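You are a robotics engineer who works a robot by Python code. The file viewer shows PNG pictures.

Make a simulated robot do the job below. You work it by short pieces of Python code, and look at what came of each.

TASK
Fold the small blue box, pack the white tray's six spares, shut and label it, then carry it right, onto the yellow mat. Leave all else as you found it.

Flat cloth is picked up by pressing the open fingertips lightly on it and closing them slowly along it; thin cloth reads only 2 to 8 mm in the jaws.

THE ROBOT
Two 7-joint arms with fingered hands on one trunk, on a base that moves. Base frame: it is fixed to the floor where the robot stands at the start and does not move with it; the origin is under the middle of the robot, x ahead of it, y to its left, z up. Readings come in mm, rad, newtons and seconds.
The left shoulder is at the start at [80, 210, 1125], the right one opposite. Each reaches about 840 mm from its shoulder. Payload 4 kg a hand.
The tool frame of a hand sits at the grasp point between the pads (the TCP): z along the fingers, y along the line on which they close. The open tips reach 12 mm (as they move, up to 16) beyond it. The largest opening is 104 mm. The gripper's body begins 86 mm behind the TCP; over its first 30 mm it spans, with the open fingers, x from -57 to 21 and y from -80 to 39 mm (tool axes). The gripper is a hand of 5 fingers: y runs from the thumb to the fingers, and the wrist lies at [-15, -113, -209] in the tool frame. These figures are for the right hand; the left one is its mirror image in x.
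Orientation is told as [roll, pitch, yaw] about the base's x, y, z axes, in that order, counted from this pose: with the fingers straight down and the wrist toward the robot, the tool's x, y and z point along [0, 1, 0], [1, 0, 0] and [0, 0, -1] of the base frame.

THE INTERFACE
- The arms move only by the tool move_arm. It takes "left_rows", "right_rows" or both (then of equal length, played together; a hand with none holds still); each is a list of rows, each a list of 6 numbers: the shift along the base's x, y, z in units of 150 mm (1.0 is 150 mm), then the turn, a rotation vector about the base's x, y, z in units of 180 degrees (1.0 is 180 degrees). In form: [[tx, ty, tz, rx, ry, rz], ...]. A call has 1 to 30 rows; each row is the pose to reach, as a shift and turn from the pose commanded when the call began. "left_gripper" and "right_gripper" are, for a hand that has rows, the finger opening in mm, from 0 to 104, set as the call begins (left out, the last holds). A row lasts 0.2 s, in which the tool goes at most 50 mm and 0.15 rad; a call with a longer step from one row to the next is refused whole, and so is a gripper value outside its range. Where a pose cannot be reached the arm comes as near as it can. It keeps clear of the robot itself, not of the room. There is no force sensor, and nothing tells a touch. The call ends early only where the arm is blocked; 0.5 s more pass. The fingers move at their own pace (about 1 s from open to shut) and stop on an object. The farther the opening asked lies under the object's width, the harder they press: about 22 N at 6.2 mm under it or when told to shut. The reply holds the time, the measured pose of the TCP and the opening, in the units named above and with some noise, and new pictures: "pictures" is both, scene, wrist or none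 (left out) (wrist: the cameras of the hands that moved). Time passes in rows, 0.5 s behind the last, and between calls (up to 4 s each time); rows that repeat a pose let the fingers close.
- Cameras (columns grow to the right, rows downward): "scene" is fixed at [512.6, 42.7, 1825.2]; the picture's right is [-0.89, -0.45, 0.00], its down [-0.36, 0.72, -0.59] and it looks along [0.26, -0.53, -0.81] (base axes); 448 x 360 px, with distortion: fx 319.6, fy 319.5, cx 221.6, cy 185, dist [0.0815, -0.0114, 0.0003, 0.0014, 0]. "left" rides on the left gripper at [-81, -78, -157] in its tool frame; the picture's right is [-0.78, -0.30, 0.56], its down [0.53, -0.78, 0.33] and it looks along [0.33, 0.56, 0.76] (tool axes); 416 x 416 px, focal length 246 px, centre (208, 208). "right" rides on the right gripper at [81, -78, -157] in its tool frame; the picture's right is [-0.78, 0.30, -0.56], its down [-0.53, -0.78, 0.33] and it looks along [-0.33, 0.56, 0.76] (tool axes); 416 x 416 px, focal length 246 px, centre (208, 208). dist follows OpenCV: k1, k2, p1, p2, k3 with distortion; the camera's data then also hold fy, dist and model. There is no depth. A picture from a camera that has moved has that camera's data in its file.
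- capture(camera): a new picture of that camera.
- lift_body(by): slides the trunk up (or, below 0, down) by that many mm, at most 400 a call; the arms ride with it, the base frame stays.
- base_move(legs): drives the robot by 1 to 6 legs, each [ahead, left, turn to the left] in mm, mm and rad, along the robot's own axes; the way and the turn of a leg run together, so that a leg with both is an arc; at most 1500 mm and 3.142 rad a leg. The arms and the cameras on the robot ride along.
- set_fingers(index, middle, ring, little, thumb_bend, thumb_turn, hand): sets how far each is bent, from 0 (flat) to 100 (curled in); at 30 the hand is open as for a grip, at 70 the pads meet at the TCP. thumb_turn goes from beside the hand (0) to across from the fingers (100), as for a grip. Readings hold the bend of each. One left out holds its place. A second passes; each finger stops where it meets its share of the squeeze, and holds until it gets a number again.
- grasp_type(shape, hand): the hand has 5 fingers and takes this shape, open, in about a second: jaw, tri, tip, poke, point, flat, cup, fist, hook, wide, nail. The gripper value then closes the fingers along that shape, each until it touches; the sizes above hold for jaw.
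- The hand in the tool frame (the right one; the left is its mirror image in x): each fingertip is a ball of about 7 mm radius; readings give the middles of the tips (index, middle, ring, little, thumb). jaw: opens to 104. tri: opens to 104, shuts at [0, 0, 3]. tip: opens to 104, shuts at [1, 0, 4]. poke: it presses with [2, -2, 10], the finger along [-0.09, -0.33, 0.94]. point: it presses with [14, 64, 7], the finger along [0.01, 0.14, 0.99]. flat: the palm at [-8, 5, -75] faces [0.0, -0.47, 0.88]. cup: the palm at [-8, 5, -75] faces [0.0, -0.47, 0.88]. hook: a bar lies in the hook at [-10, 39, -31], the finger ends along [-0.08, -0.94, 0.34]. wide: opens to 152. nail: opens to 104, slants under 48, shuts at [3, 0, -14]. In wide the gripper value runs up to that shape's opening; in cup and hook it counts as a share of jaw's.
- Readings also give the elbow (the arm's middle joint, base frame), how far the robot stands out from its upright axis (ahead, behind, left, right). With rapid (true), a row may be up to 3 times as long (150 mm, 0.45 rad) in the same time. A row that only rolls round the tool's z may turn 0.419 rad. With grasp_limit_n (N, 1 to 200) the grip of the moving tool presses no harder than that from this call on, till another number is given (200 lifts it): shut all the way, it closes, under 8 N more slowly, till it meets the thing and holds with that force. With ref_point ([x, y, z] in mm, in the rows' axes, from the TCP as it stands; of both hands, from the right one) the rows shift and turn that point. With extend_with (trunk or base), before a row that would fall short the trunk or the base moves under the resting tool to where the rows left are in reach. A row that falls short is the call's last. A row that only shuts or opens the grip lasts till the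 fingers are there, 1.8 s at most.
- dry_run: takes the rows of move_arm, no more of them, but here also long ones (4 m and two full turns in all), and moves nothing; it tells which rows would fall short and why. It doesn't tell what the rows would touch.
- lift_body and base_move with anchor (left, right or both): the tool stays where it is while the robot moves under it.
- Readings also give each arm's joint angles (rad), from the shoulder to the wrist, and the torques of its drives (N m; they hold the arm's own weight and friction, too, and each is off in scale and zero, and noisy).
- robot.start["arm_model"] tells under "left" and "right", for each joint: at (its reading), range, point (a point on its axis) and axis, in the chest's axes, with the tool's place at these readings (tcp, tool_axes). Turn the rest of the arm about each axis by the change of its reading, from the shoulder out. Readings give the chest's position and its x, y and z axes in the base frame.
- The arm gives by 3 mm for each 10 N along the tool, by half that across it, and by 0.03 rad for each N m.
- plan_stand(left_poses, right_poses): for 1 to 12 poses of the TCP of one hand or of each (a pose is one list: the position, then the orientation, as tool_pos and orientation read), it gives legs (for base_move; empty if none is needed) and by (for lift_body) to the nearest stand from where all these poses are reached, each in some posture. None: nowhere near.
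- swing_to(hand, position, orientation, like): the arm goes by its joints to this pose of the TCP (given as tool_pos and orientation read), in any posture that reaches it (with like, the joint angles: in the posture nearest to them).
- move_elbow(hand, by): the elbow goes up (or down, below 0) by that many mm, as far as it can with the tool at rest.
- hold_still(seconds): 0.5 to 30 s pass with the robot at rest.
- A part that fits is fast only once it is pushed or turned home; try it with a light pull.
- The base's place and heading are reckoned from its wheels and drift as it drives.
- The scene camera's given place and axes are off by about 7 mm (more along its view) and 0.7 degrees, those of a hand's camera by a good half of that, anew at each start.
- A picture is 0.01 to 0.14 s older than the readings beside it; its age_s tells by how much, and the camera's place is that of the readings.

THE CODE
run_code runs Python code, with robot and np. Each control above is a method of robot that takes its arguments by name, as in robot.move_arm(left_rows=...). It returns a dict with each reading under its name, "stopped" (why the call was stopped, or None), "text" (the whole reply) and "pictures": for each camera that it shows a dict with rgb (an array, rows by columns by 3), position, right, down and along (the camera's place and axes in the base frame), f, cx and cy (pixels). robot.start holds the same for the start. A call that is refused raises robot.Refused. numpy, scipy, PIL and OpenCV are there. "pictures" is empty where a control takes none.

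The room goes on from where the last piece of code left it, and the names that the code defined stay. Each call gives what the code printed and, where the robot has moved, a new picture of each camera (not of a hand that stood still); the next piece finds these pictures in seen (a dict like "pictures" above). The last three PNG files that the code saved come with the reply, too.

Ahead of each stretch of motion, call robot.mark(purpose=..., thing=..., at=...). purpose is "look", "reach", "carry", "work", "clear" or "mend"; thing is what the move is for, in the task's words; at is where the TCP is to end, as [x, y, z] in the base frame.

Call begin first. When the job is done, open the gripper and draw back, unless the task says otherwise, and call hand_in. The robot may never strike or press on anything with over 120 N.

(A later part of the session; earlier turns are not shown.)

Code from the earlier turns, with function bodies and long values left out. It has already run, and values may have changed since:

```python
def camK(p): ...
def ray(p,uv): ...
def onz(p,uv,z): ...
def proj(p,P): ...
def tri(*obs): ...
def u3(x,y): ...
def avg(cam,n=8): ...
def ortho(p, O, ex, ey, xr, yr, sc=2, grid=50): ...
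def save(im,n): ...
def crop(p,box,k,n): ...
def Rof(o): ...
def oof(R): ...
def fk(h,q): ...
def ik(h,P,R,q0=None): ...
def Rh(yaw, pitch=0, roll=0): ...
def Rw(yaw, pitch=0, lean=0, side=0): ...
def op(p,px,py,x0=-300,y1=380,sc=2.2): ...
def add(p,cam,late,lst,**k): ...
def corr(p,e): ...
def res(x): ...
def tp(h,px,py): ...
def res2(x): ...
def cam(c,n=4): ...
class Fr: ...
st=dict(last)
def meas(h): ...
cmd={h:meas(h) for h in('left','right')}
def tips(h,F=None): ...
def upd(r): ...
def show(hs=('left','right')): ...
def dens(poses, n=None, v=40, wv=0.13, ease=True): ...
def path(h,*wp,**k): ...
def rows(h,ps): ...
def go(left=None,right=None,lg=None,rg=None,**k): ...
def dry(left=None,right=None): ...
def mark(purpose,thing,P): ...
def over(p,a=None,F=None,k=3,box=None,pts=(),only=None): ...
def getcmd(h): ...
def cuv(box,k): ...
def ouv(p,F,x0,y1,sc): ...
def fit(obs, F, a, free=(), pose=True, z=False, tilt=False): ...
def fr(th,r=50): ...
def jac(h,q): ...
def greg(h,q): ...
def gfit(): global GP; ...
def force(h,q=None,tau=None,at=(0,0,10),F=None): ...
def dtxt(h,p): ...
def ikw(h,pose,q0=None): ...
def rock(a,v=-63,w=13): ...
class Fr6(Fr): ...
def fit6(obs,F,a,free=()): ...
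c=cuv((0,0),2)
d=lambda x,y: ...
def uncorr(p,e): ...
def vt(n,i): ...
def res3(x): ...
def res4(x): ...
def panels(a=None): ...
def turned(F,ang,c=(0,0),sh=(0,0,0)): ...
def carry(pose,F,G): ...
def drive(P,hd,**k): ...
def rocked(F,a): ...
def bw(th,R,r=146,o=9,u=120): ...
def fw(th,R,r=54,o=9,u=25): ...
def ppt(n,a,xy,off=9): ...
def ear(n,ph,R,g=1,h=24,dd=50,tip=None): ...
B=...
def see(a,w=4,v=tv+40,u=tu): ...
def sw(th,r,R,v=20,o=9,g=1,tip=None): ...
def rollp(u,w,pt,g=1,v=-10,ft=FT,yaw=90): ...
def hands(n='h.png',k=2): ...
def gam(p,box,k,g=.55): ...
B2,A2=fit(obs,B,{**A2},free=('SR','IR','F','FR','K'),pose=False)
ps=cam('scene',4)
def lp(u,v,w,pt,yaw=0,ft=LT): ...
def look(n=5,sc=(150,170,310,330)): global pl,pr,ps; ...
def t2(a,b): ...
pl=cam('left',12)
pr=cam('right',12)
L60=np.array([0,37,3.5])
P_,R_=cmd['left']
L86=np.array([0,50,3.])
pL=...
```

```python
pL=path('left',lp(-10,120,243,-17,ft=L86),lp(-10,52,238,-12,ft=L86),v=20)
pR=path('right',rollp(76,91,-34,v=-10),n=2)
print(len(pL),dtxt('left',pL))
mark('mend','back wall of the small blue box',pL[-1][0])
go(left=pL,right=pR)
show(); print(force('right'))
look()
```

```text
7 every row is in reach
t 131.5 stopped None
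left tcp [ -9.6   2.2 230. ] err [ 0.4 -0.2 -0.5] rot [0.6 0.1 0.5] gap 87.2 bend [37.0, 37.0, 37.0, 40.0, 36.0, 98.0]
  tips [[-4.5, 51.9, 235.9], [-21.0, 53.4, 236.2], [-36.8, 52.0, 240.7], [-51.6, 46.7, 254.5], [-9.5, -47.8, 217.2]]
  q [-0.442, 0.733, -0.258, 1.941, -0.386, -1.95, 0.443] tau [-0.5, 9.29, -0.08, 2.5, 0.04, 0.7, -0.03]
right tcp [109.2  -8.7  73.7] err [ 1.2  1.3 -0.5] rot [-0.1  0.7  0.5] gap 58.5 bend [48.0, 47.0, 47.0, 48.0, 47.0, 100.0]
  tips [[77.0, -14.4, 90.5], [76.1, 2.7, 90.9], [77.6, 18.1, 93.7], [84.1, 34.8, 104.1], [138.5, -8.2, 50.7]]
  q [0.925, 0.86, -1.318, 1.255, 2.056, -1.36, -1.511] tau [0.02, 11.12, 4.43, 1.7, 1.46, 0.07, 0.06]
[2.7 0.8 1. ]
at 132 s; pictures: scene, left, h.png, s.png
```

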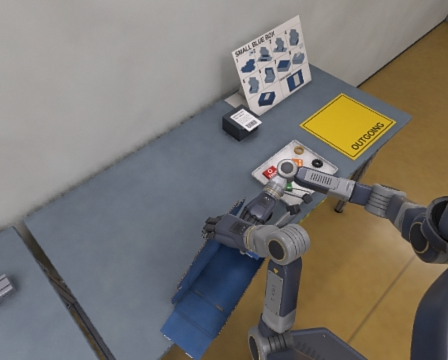

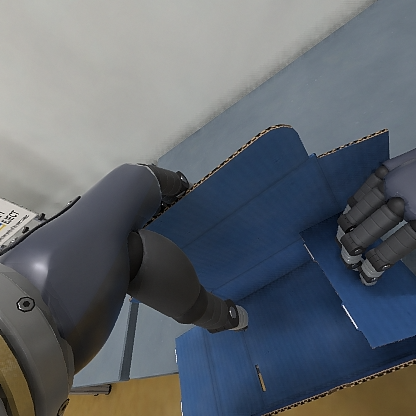

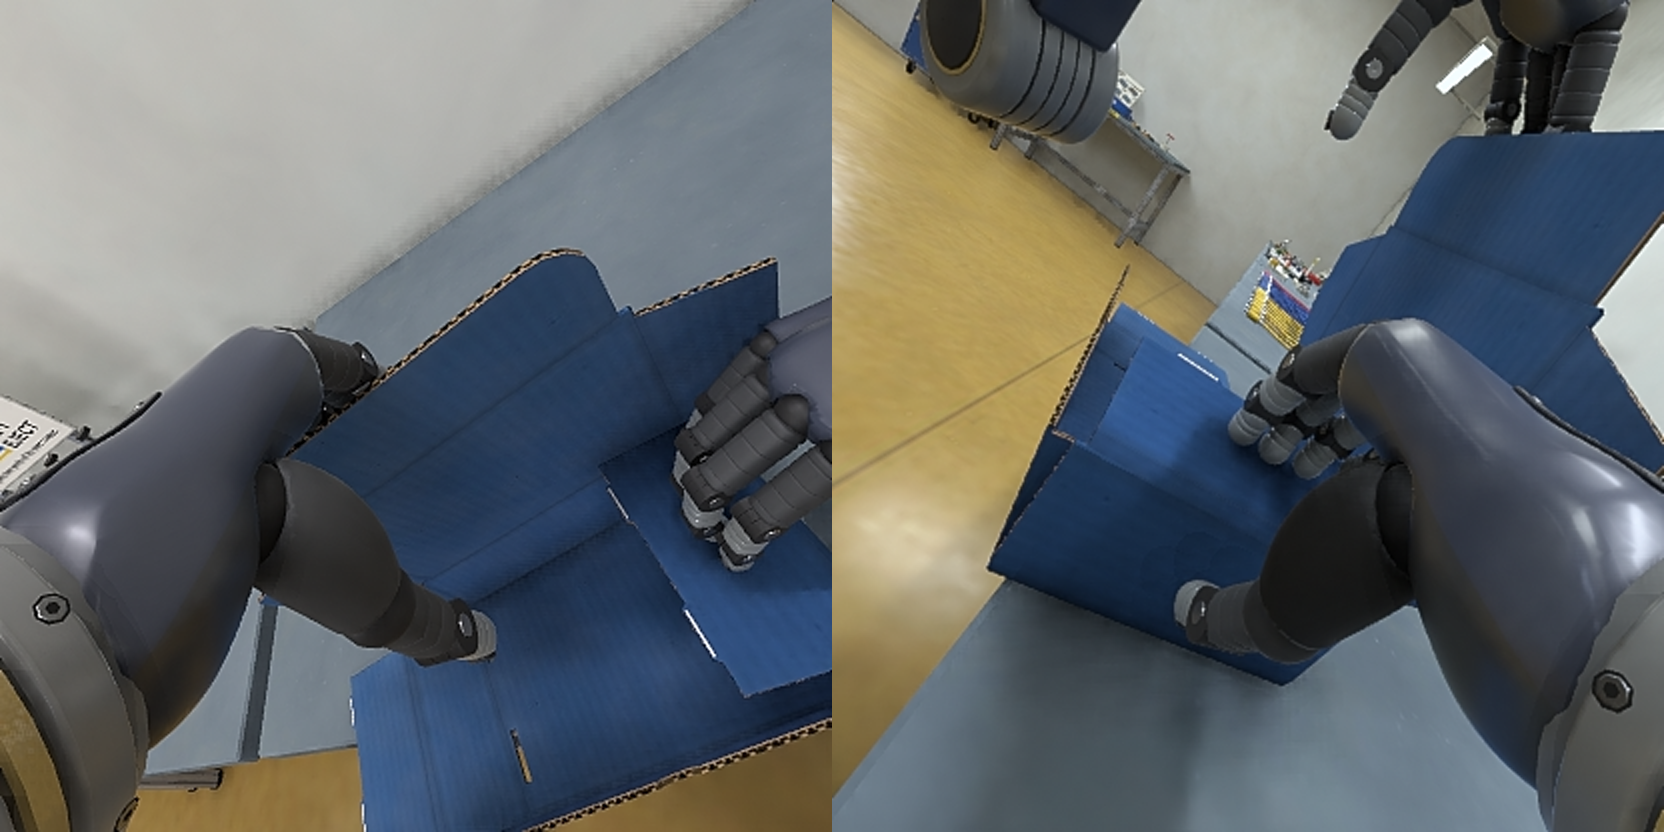

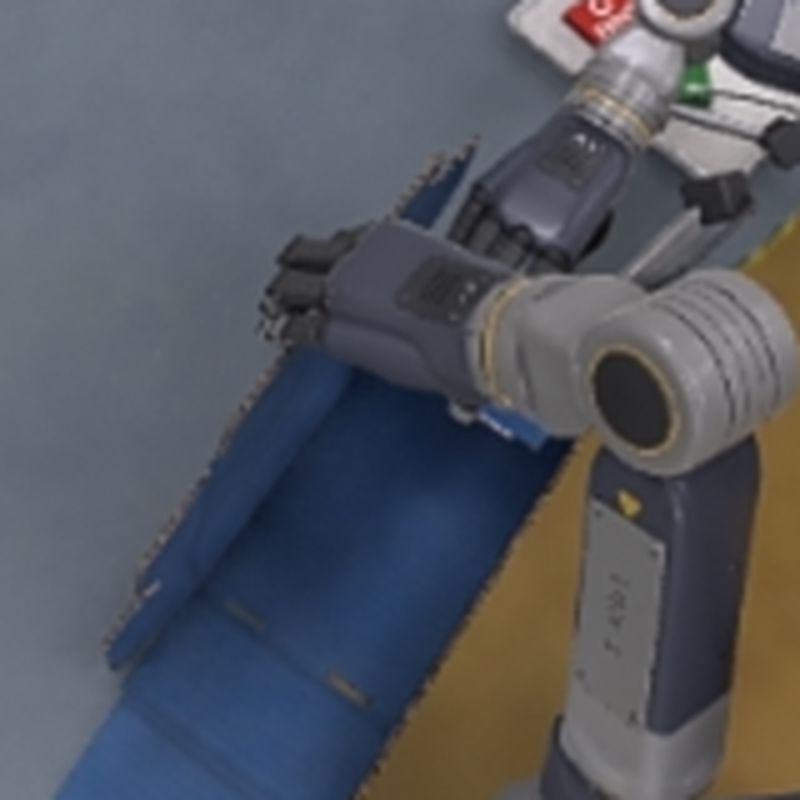

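```python
obs=[(pr,'SR',0,d(988,570)),(pr,'SR',3,d(1282,685)),(pr,'SR',1,d(1073,443)),(pr,'F',2,d(1051,430)),(pr,'IR',1,d(1142,335)),(pl,'IR',1,c(747,696)),(pl,'IR',2,c(599,465)),(pl,'slotL-1','c',c(521,755)),(pl,'IL',2,c(351,676)),(pl,'L',2,c(630,308)),(pl,'LR',5,c(776,260)),(pr,'L',2,d(1602,314)),(pl,'F',(2,3),c(800,736)),(pl,'K',(2,3),c(560,497)),(pl,'K',(0,1),c(560,555))]
a0={**A2,'K':88,'L':12,'F':80,'SR':90,'IR':72,'FR':90,'KR':90}
B3,A3=fit(obs,B,a0,free=('SR','IR','F','K','L','LR'),pose=True)
save(np.hstack([over(pl,A3,B3,k=2),over(pr,A3,B3,k=2)]),'h.png')
save(over(ps,A3,B3,k=4,box=(130,160,320,360)),'s.png')
```

```text
shift [-3.1 -4.9 -0.   2.9] T [ 17.9 -65.6   0. ] 11.9 {'SR': 88.9, 'IR': 78.2, 'F': 81.7, 'K': 87.4, 'L': 13.3, 'LR': 4.6} res [ 0.  -1.8  1.3 -0.3  2.9 -1.2  0.9 -2.3  1.3  0.5  1.6  0.9  0.8  0.5  1.   0.2  0.4  1.6  0.5 -0.1  1.3 -1.4 -0.2  1.  -0.   0.1  0.3]
at 132 s; pictures: h.png, s.png
```

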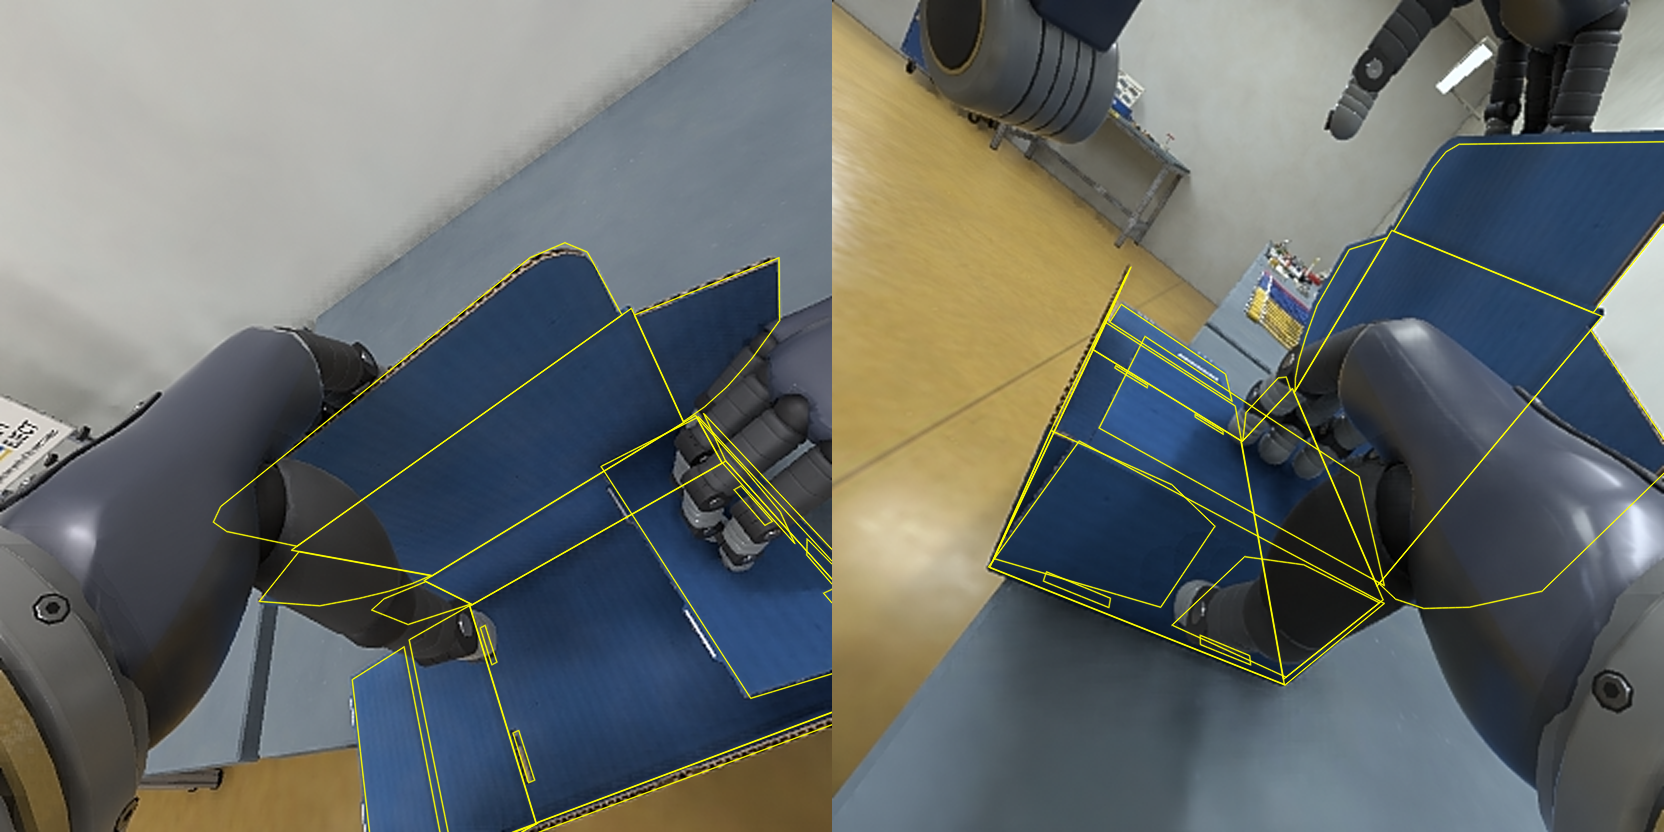

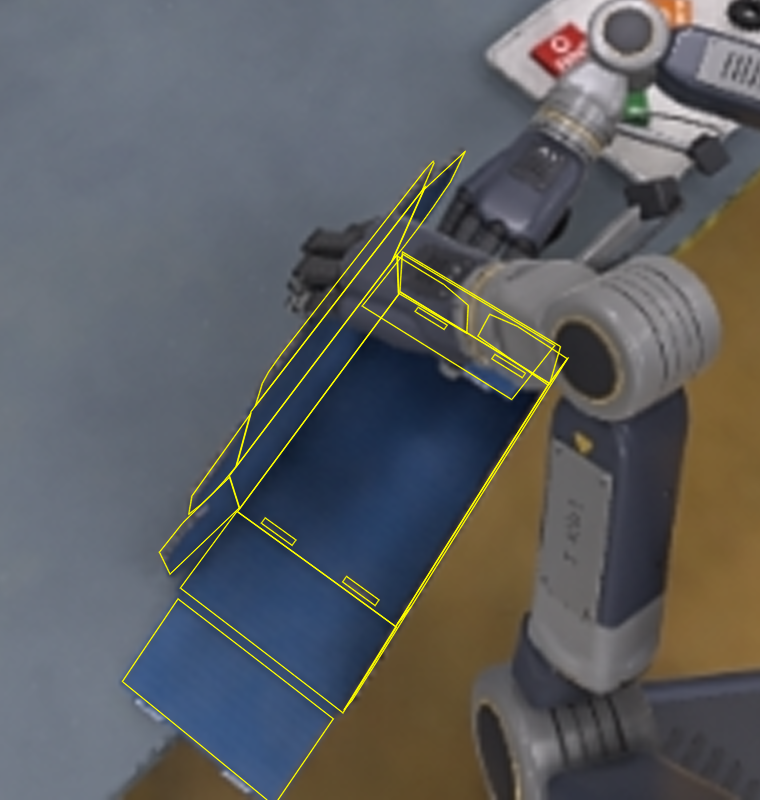

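```python
B=B3;A={**A3,'KL':-10}
F46=np.array([0,30,3.5])
print(B.loc(cmd['right'][0]+cmd['right'][1]@F46))
pR=path('right',rollp(75,79,-31,v=-10,ft=F46),rollp(69,64,-20,v=-10,ft=F46),rollp(68,50,-13,v=-10,ft=F46),v=9,wv=.06)
print(len(pR),dtxt('right',pR))
mark('work','right side wall of the small blue box',pR[-1][0])
go(right=pR,rg=46)
show(['right']); print(force('right'))
look()
```

```text
[84.02 -9.33 88.06]
7 every row is in reach
t 133.3 stopped None
right tcp [98.5 -9.4 46.7] err [0.5 0.6 0. ] rot [-0.1  0.4  0.2] gap 45.0 bend [52.0, 52.0, 53.0, 52.0, 52.0, 100.0]
  tips [[68.6, -15.6, 49.5], [68.3, 1.4, 48.8], [68.8, 17.8, 53.0], [69.1, 33.5, 65.3], [127.9, -9.5, 36.8]]
  q [0.813, 1.031, -1.463, 1.363, 1.845, -1.222, -1.278] tau [0.49, 11.56, 4.92, 1.04, 0.57, 0.24, 0.05]
[3.5 1.1 0.8]
at 133 s; pictures: scene, right, h.png, s.png
```

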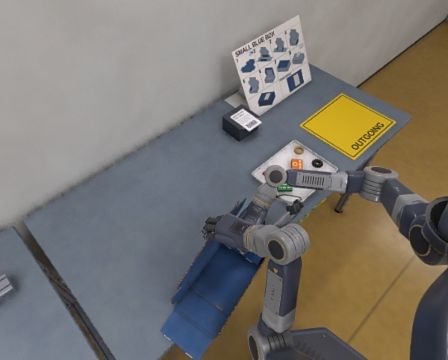

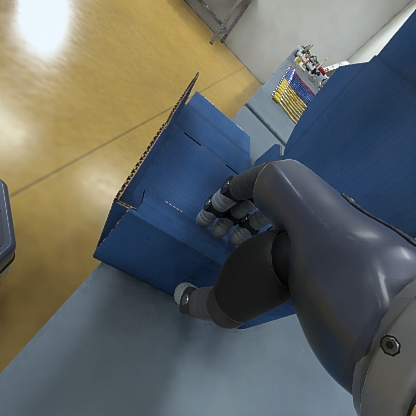

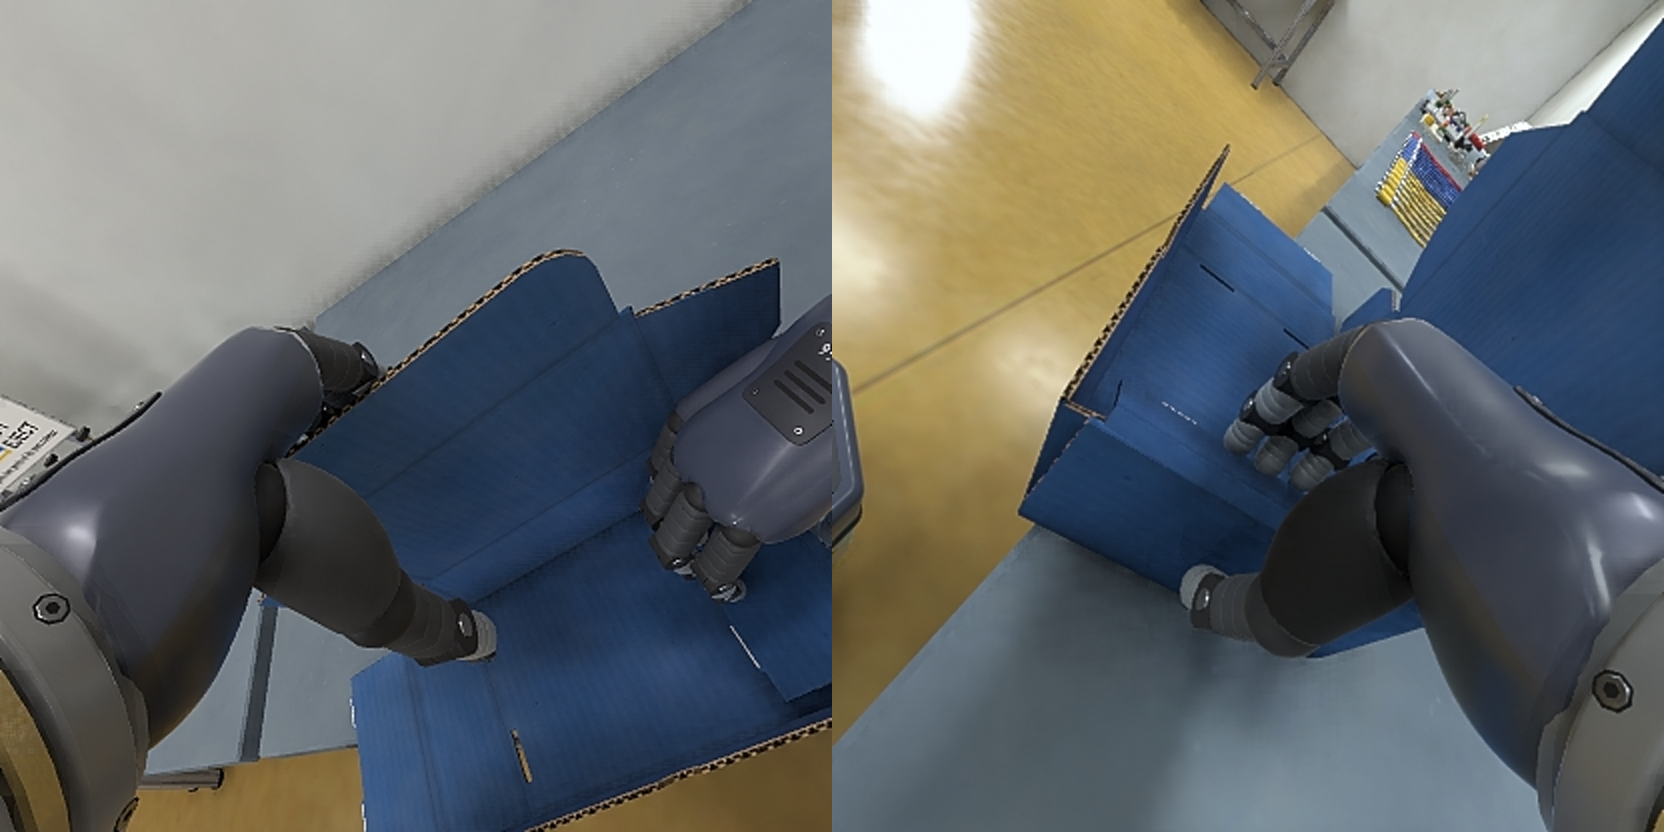

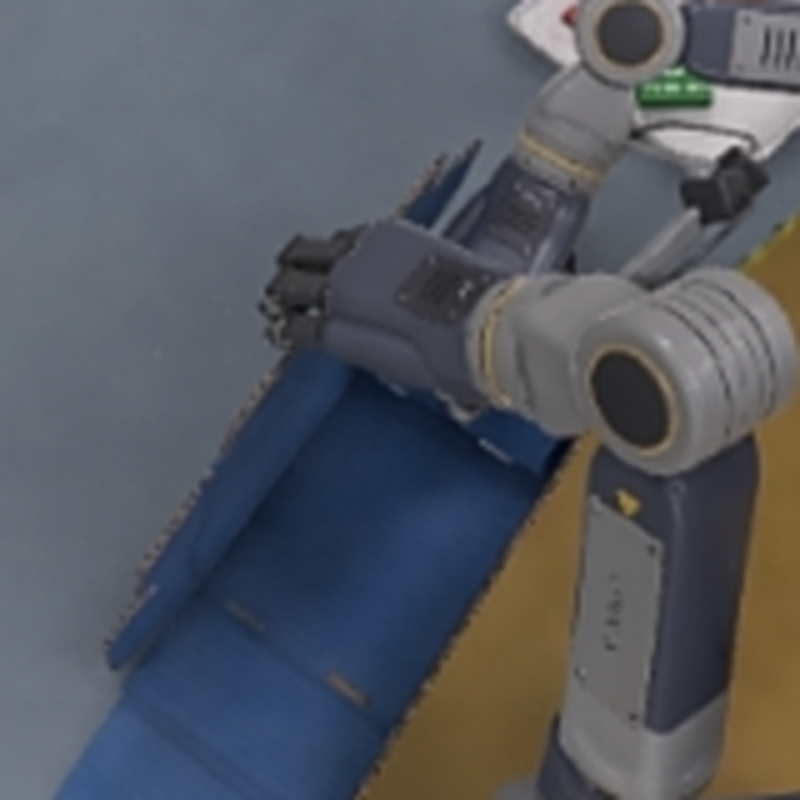

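```python
pR=path('right',B.pose((104,-10,36),(90,-8,0)),B.pose((107,-10,28),(90,-3,0)),n=4)
pR+=[pR[-1]]
print(len(pR),dtxt('right',pR))
mark('work','right side wall of the small blue box',pR[-1][0])
r=go(right=pR,rg=0)
print(r['text'].split('\n')[0:3])
show(['right']); print(force('right'))
look()
```

```text
5 every row is in reach
['time_s: 134.8', 'left_tool_pos: [666.8, -308.9, 1050.9]', 'left_orientation: [0.012, -0.204, -0.192]']
t 134.8 stopped None
right tcp [105.1  -9.5  29.9] err [-1.9  0.5  1.9] rot [0.3 0.  0.2] gap 32.2 bend [52.0, 52.0, 53.0, 60.0, 64.0, 100.0]
  tips [[73.5, -15.7, 28.2], [74.9, 1.3, 27.0], [76.2, 17.6, 30.7], [83.4, 32.4, 43.0], [121.8, -9.8, 25.7]]
  q [0.77, 1.087, -1.52, 1.389, 1.721, -1.196, -1.162] tau [1.22, 12.04, 3.16, -0.66, -0.97, -0.27, 0.03]
[ 6.5  1.1 -4.3]
at 135 s; pictures: scene, right, h.png, s.png
```

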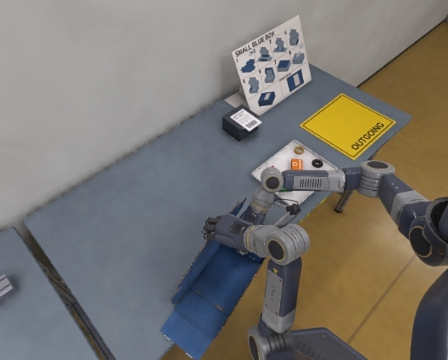

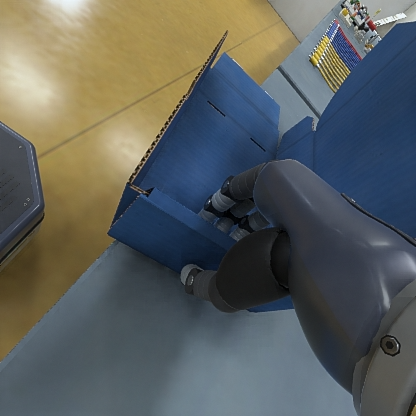

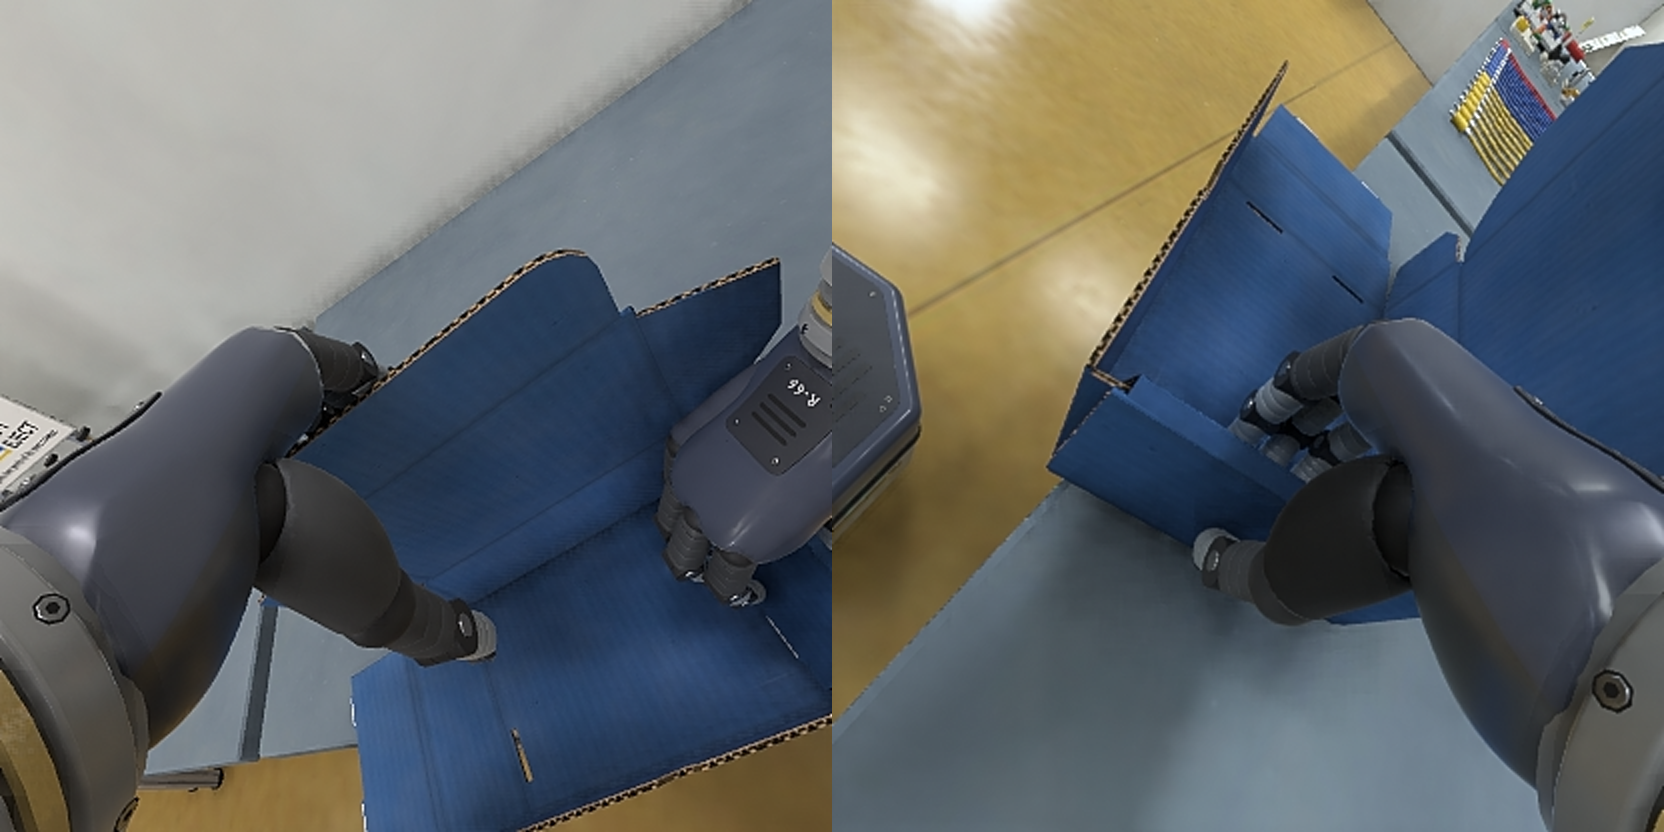

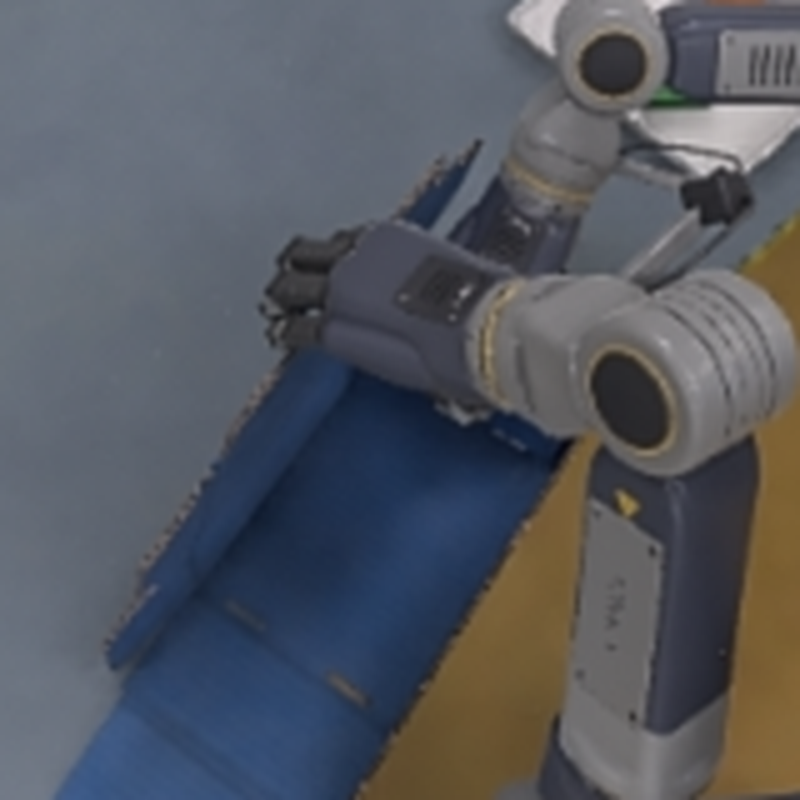

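```python
print(st['text'])
pl=cam('left',10);pr=cam('right',10)
save(gam(pl,(316,240,416,380),7,.5),'a.png')
save(gam(pr,(95,160,225,290),7,.6),'b.png')
a_={**A,'IR':150}
save(np.hstack([over(pl,a_,k=2,only=('IR','SR','base','F','K')),over(pr,a_,k=2,only=('IR','SR','base','F','K'))]),'h.png')
```

```text
time_s: 134.8
left_tool_pos: [666.8, -308.9, 1050.9]
left_orientation: [0.012, -0.204, -0.192]
left_finger_gap: 87.2
left_shape: jaw
left_bend: [37.0, 37.0, 37.0, 44.0, 36.0, 98.0]
left_fingertips: [[-5.5, 49.8, 4.3], [11.0, 51.4, 4.5], [26.9, 51.0, 0.0], [40.9, 44.7, -13.6], [0.2, -51.6, 2.4]]
left_joint angles: [-0.442, 0.737, -0.258, 1.937, -0.384, -1.953, 0.442]
left_joint torques: [-0.02, 9.54, 0.28, 3.12, -0.26, 0.83, 0.02]
left_elbow: [470.2, -143.5, 963.9]
right_tool_pos: [633.7, -416.9, 851.2]
right_orientation: [0.001, -0.057, 1.427]
right_finger_gap: 32.2
right_shape: jaw
right_bend: [52.0, 52.0, 53.0, 60.0, 64.0, 100.0]
right_fingertips: [[6.1, 31.5, 3.5], [-10.9, 29.9, 4.6], [-27.2, 28.8, 0.8], [-42.0, 22.3, -11.9], [0.3, -16.9, 3.3]]
right_joint angles: [0.77, 1.087, -1.52, 1.389, 1.721, -1.196, -1.162]
right_joint torques: [1.22, 12.04, 3.16, -0.66, -0.97, -0.27, 0.03]
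right_elbow: [360.6, -674.3, 1060.1]
right joints allow a turn about the tool's z of: [2.443, -2.094]
trunk travel left (down, up): [-575.0, 265.0]
robot x, y, heading: [197.7, -219.7, -0.216]
stands out: [543.0, 270.0, 295.0, 484.0]
chest position: [198.8, -222.3, 1198.0]
chest axes: [[0.9767, -0.2147, -0.0019], [0.2147, 0.9767, 0.0004], [0.0018, -0.0008, 1.0]]
at 135 s; pictures: a.png, b.png, h.png
```

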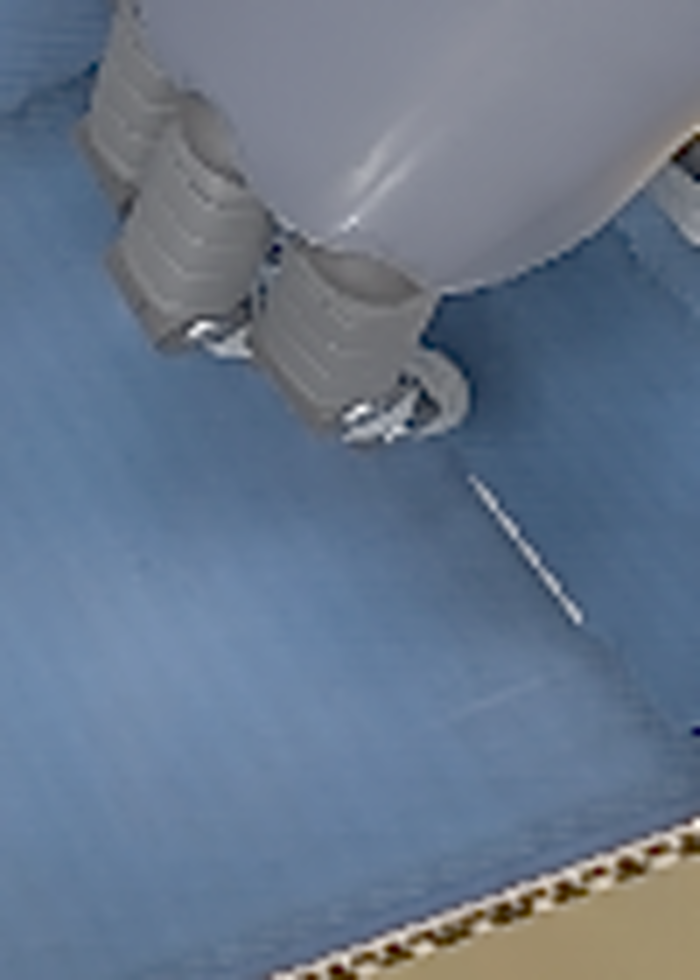

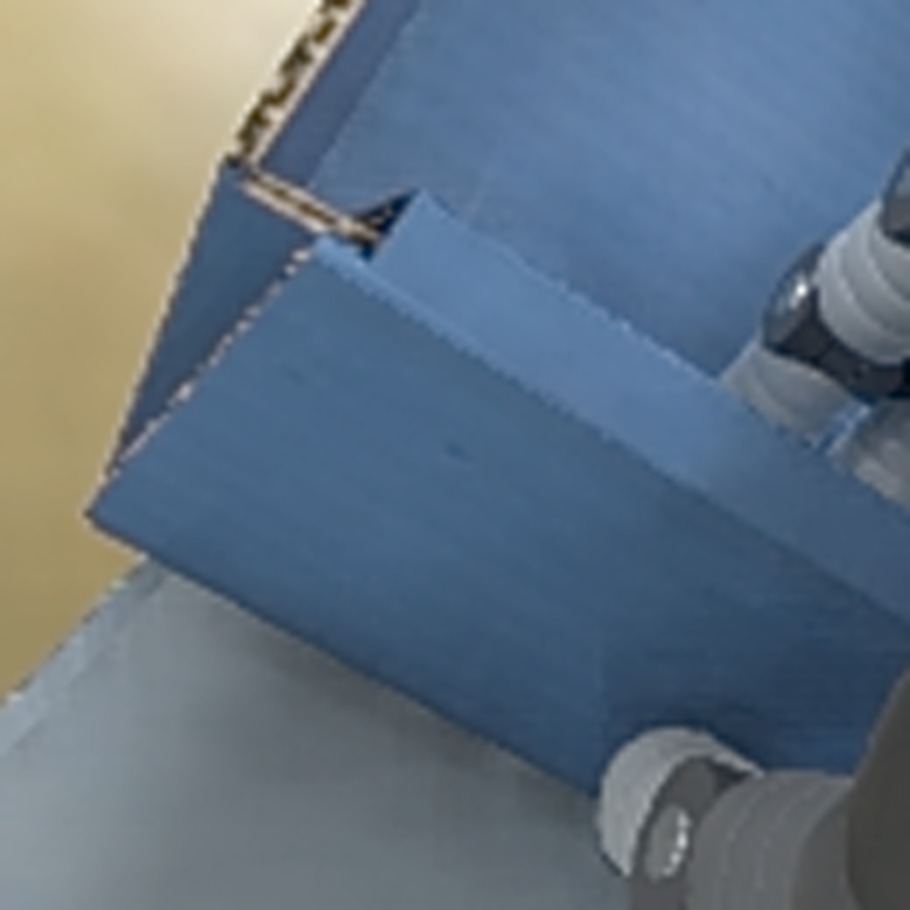

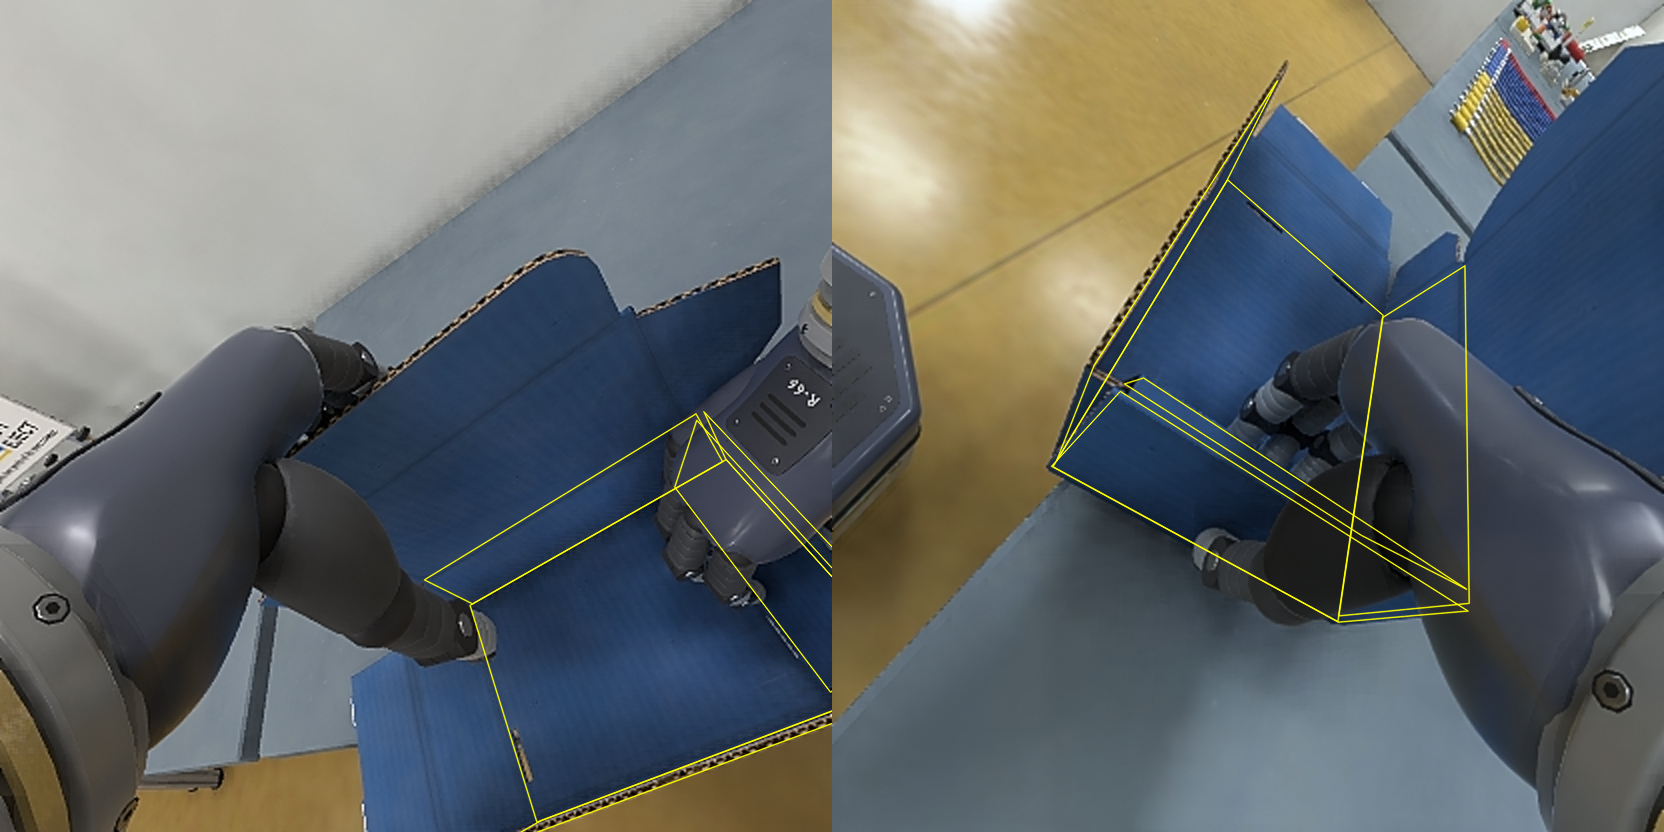

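```python
pR=path('right',B.pose((111,-10,30),(90,-1,0)),n=2)
pR+=[pR[-1]]*2
mark('work','right side wall of the small blue box',pR[-1][0])
r=go(right=pR,rg=4,grasp_limit_n=200)
show(['right']); print(force('right'))
look()
```

```text
t 136.1 stopped None
right tcp [110.2 -10.1  31.5] err [-0.8 -0.1  1.5] rot [0.2 0.2 0.1] gap 31.3 bend [54.0, 55.0, 56.0, 58.0, 63.0, 100.0]
  tips [[82.7, -15.9, 28.4], [82.1, 0.5, 29.4], [84.5, 17.8, 31.9], [85.6, 32.5, 44.7], [123.1, -11.5, 29.0]]
  q [0.768, 1.105, -1.531, 1.401, 1.7, -1.203, -1.134] tau [0.98, 12.8, 5.02, 0.26, -0.21, -0.12, 0.1]
[6.  0.7 1.8]
at 136 s; pictures: scene, right, h.png, s.png
```

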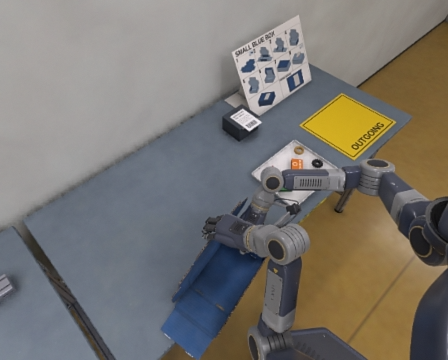

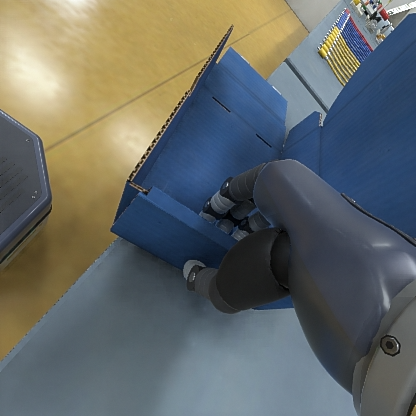

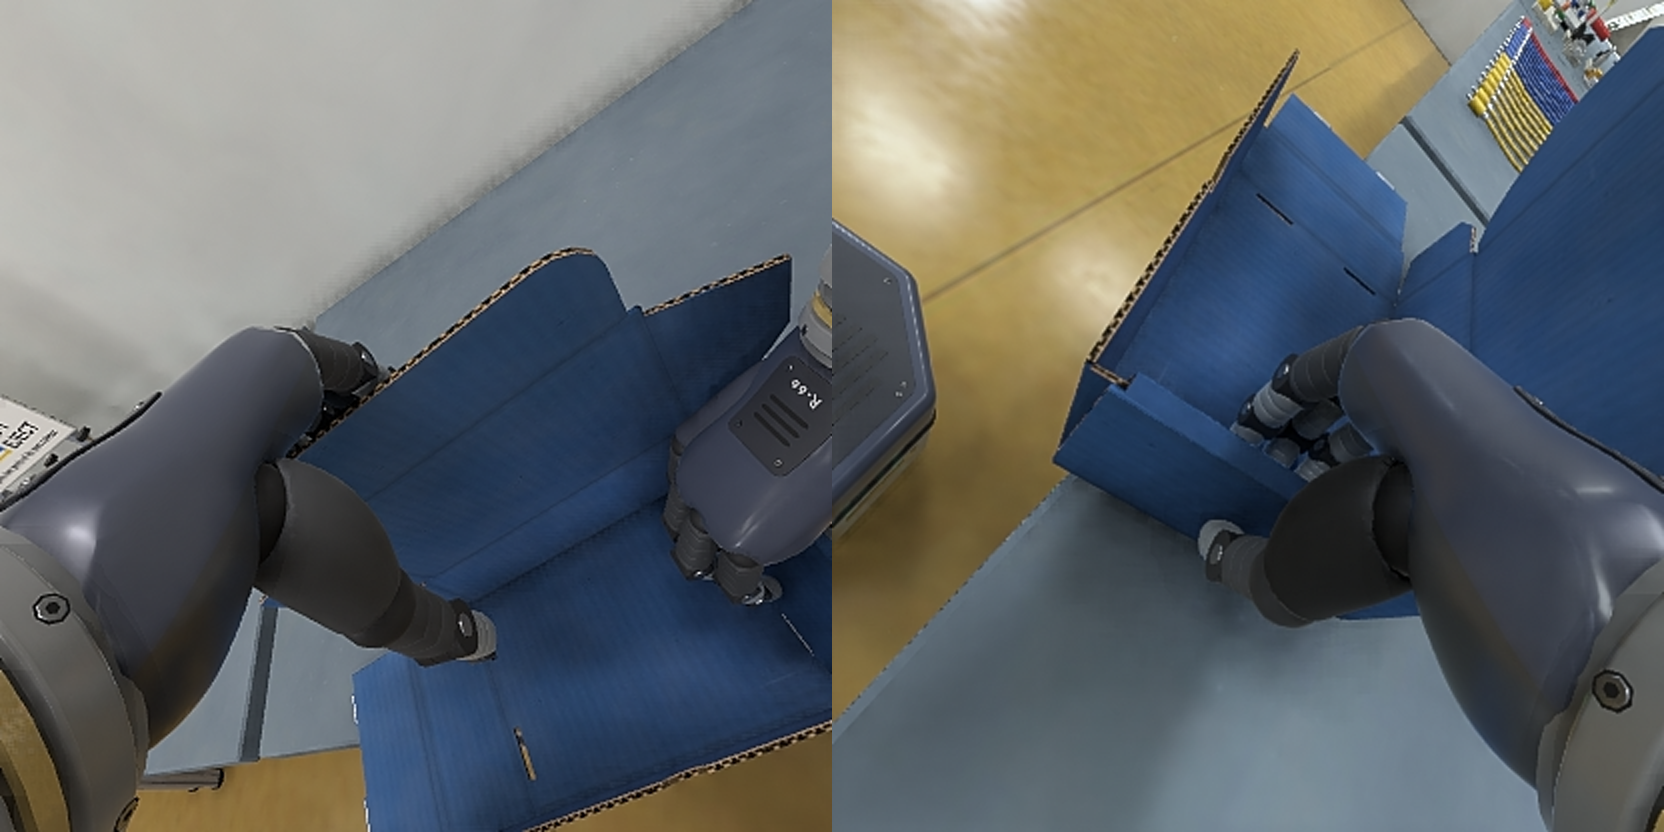

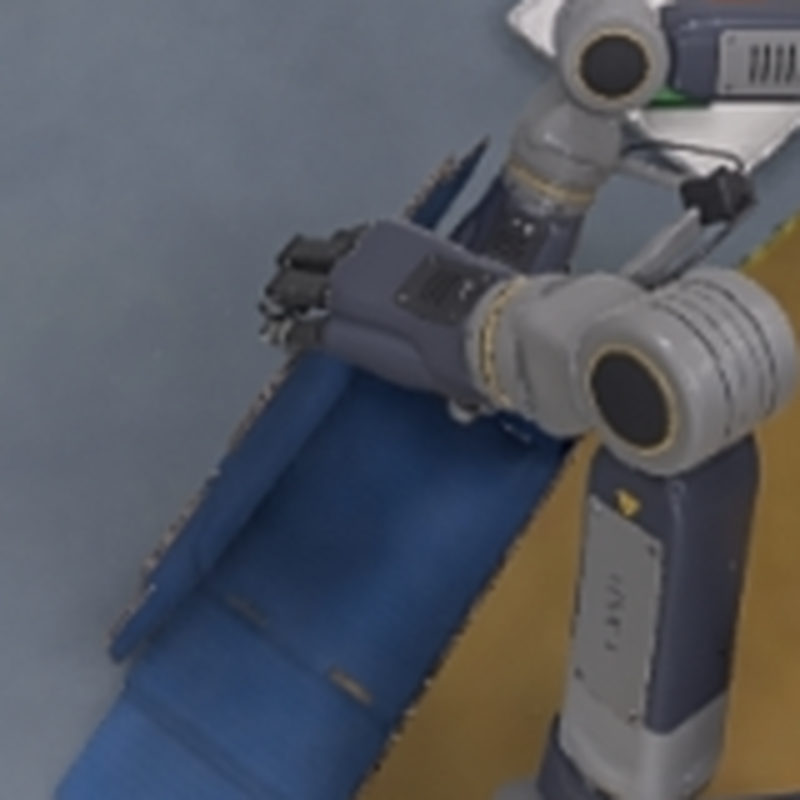

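```python
pR=[cmd['right']]*3
r=go(right=pR,rg=0)
show(['right']); print(force('right')); print(st['right_fingertips'])
pl=cam('left',8);pr=cam('right',8);ps=cam('scene',8)
save(gam(pl,(316,240,416,380),7,.5),'a.png')
save(gam(pr,(95,160,225,290),7,.6),'b.png')
save(gam(ps,(215,225,285,285),14,.5),'c.png')
```

```text
t 137.0 stopped None
right tcp [110.3 -10.2  31.6] err [-0.7 -0.2  1.6] rot [0.2 0.2 0.1] gap 31.2 bend [55.0, 55.0, 56.0, 58.0, 63.0, 100.0]
  tips [[82.8, -16.0, 28.5], [82.2, 0.4, 29.5], [84.6, 17.7, 32.0], [85.8, 32.5, 44.8], [123.2, -11.6, 29.1]]
  q [0.768, 1.105, -1.531, 1.401, 1.7, -1.203, -1.134] tau [0.89, 12.89, 5.0, 0.37, -0.23, -0.01, 0.1]
[5.7 1.1 1.6]
[[5.8, 27.5, 3.7], [-10.6, 28.1, 2.7], [-27.9, 25.7, 0.0], [-42.6, 24.8, -12.8], [1.4, -12.9, 2.2]]
at 137 s; pictures: scene, a.png, b.png, c.png
```

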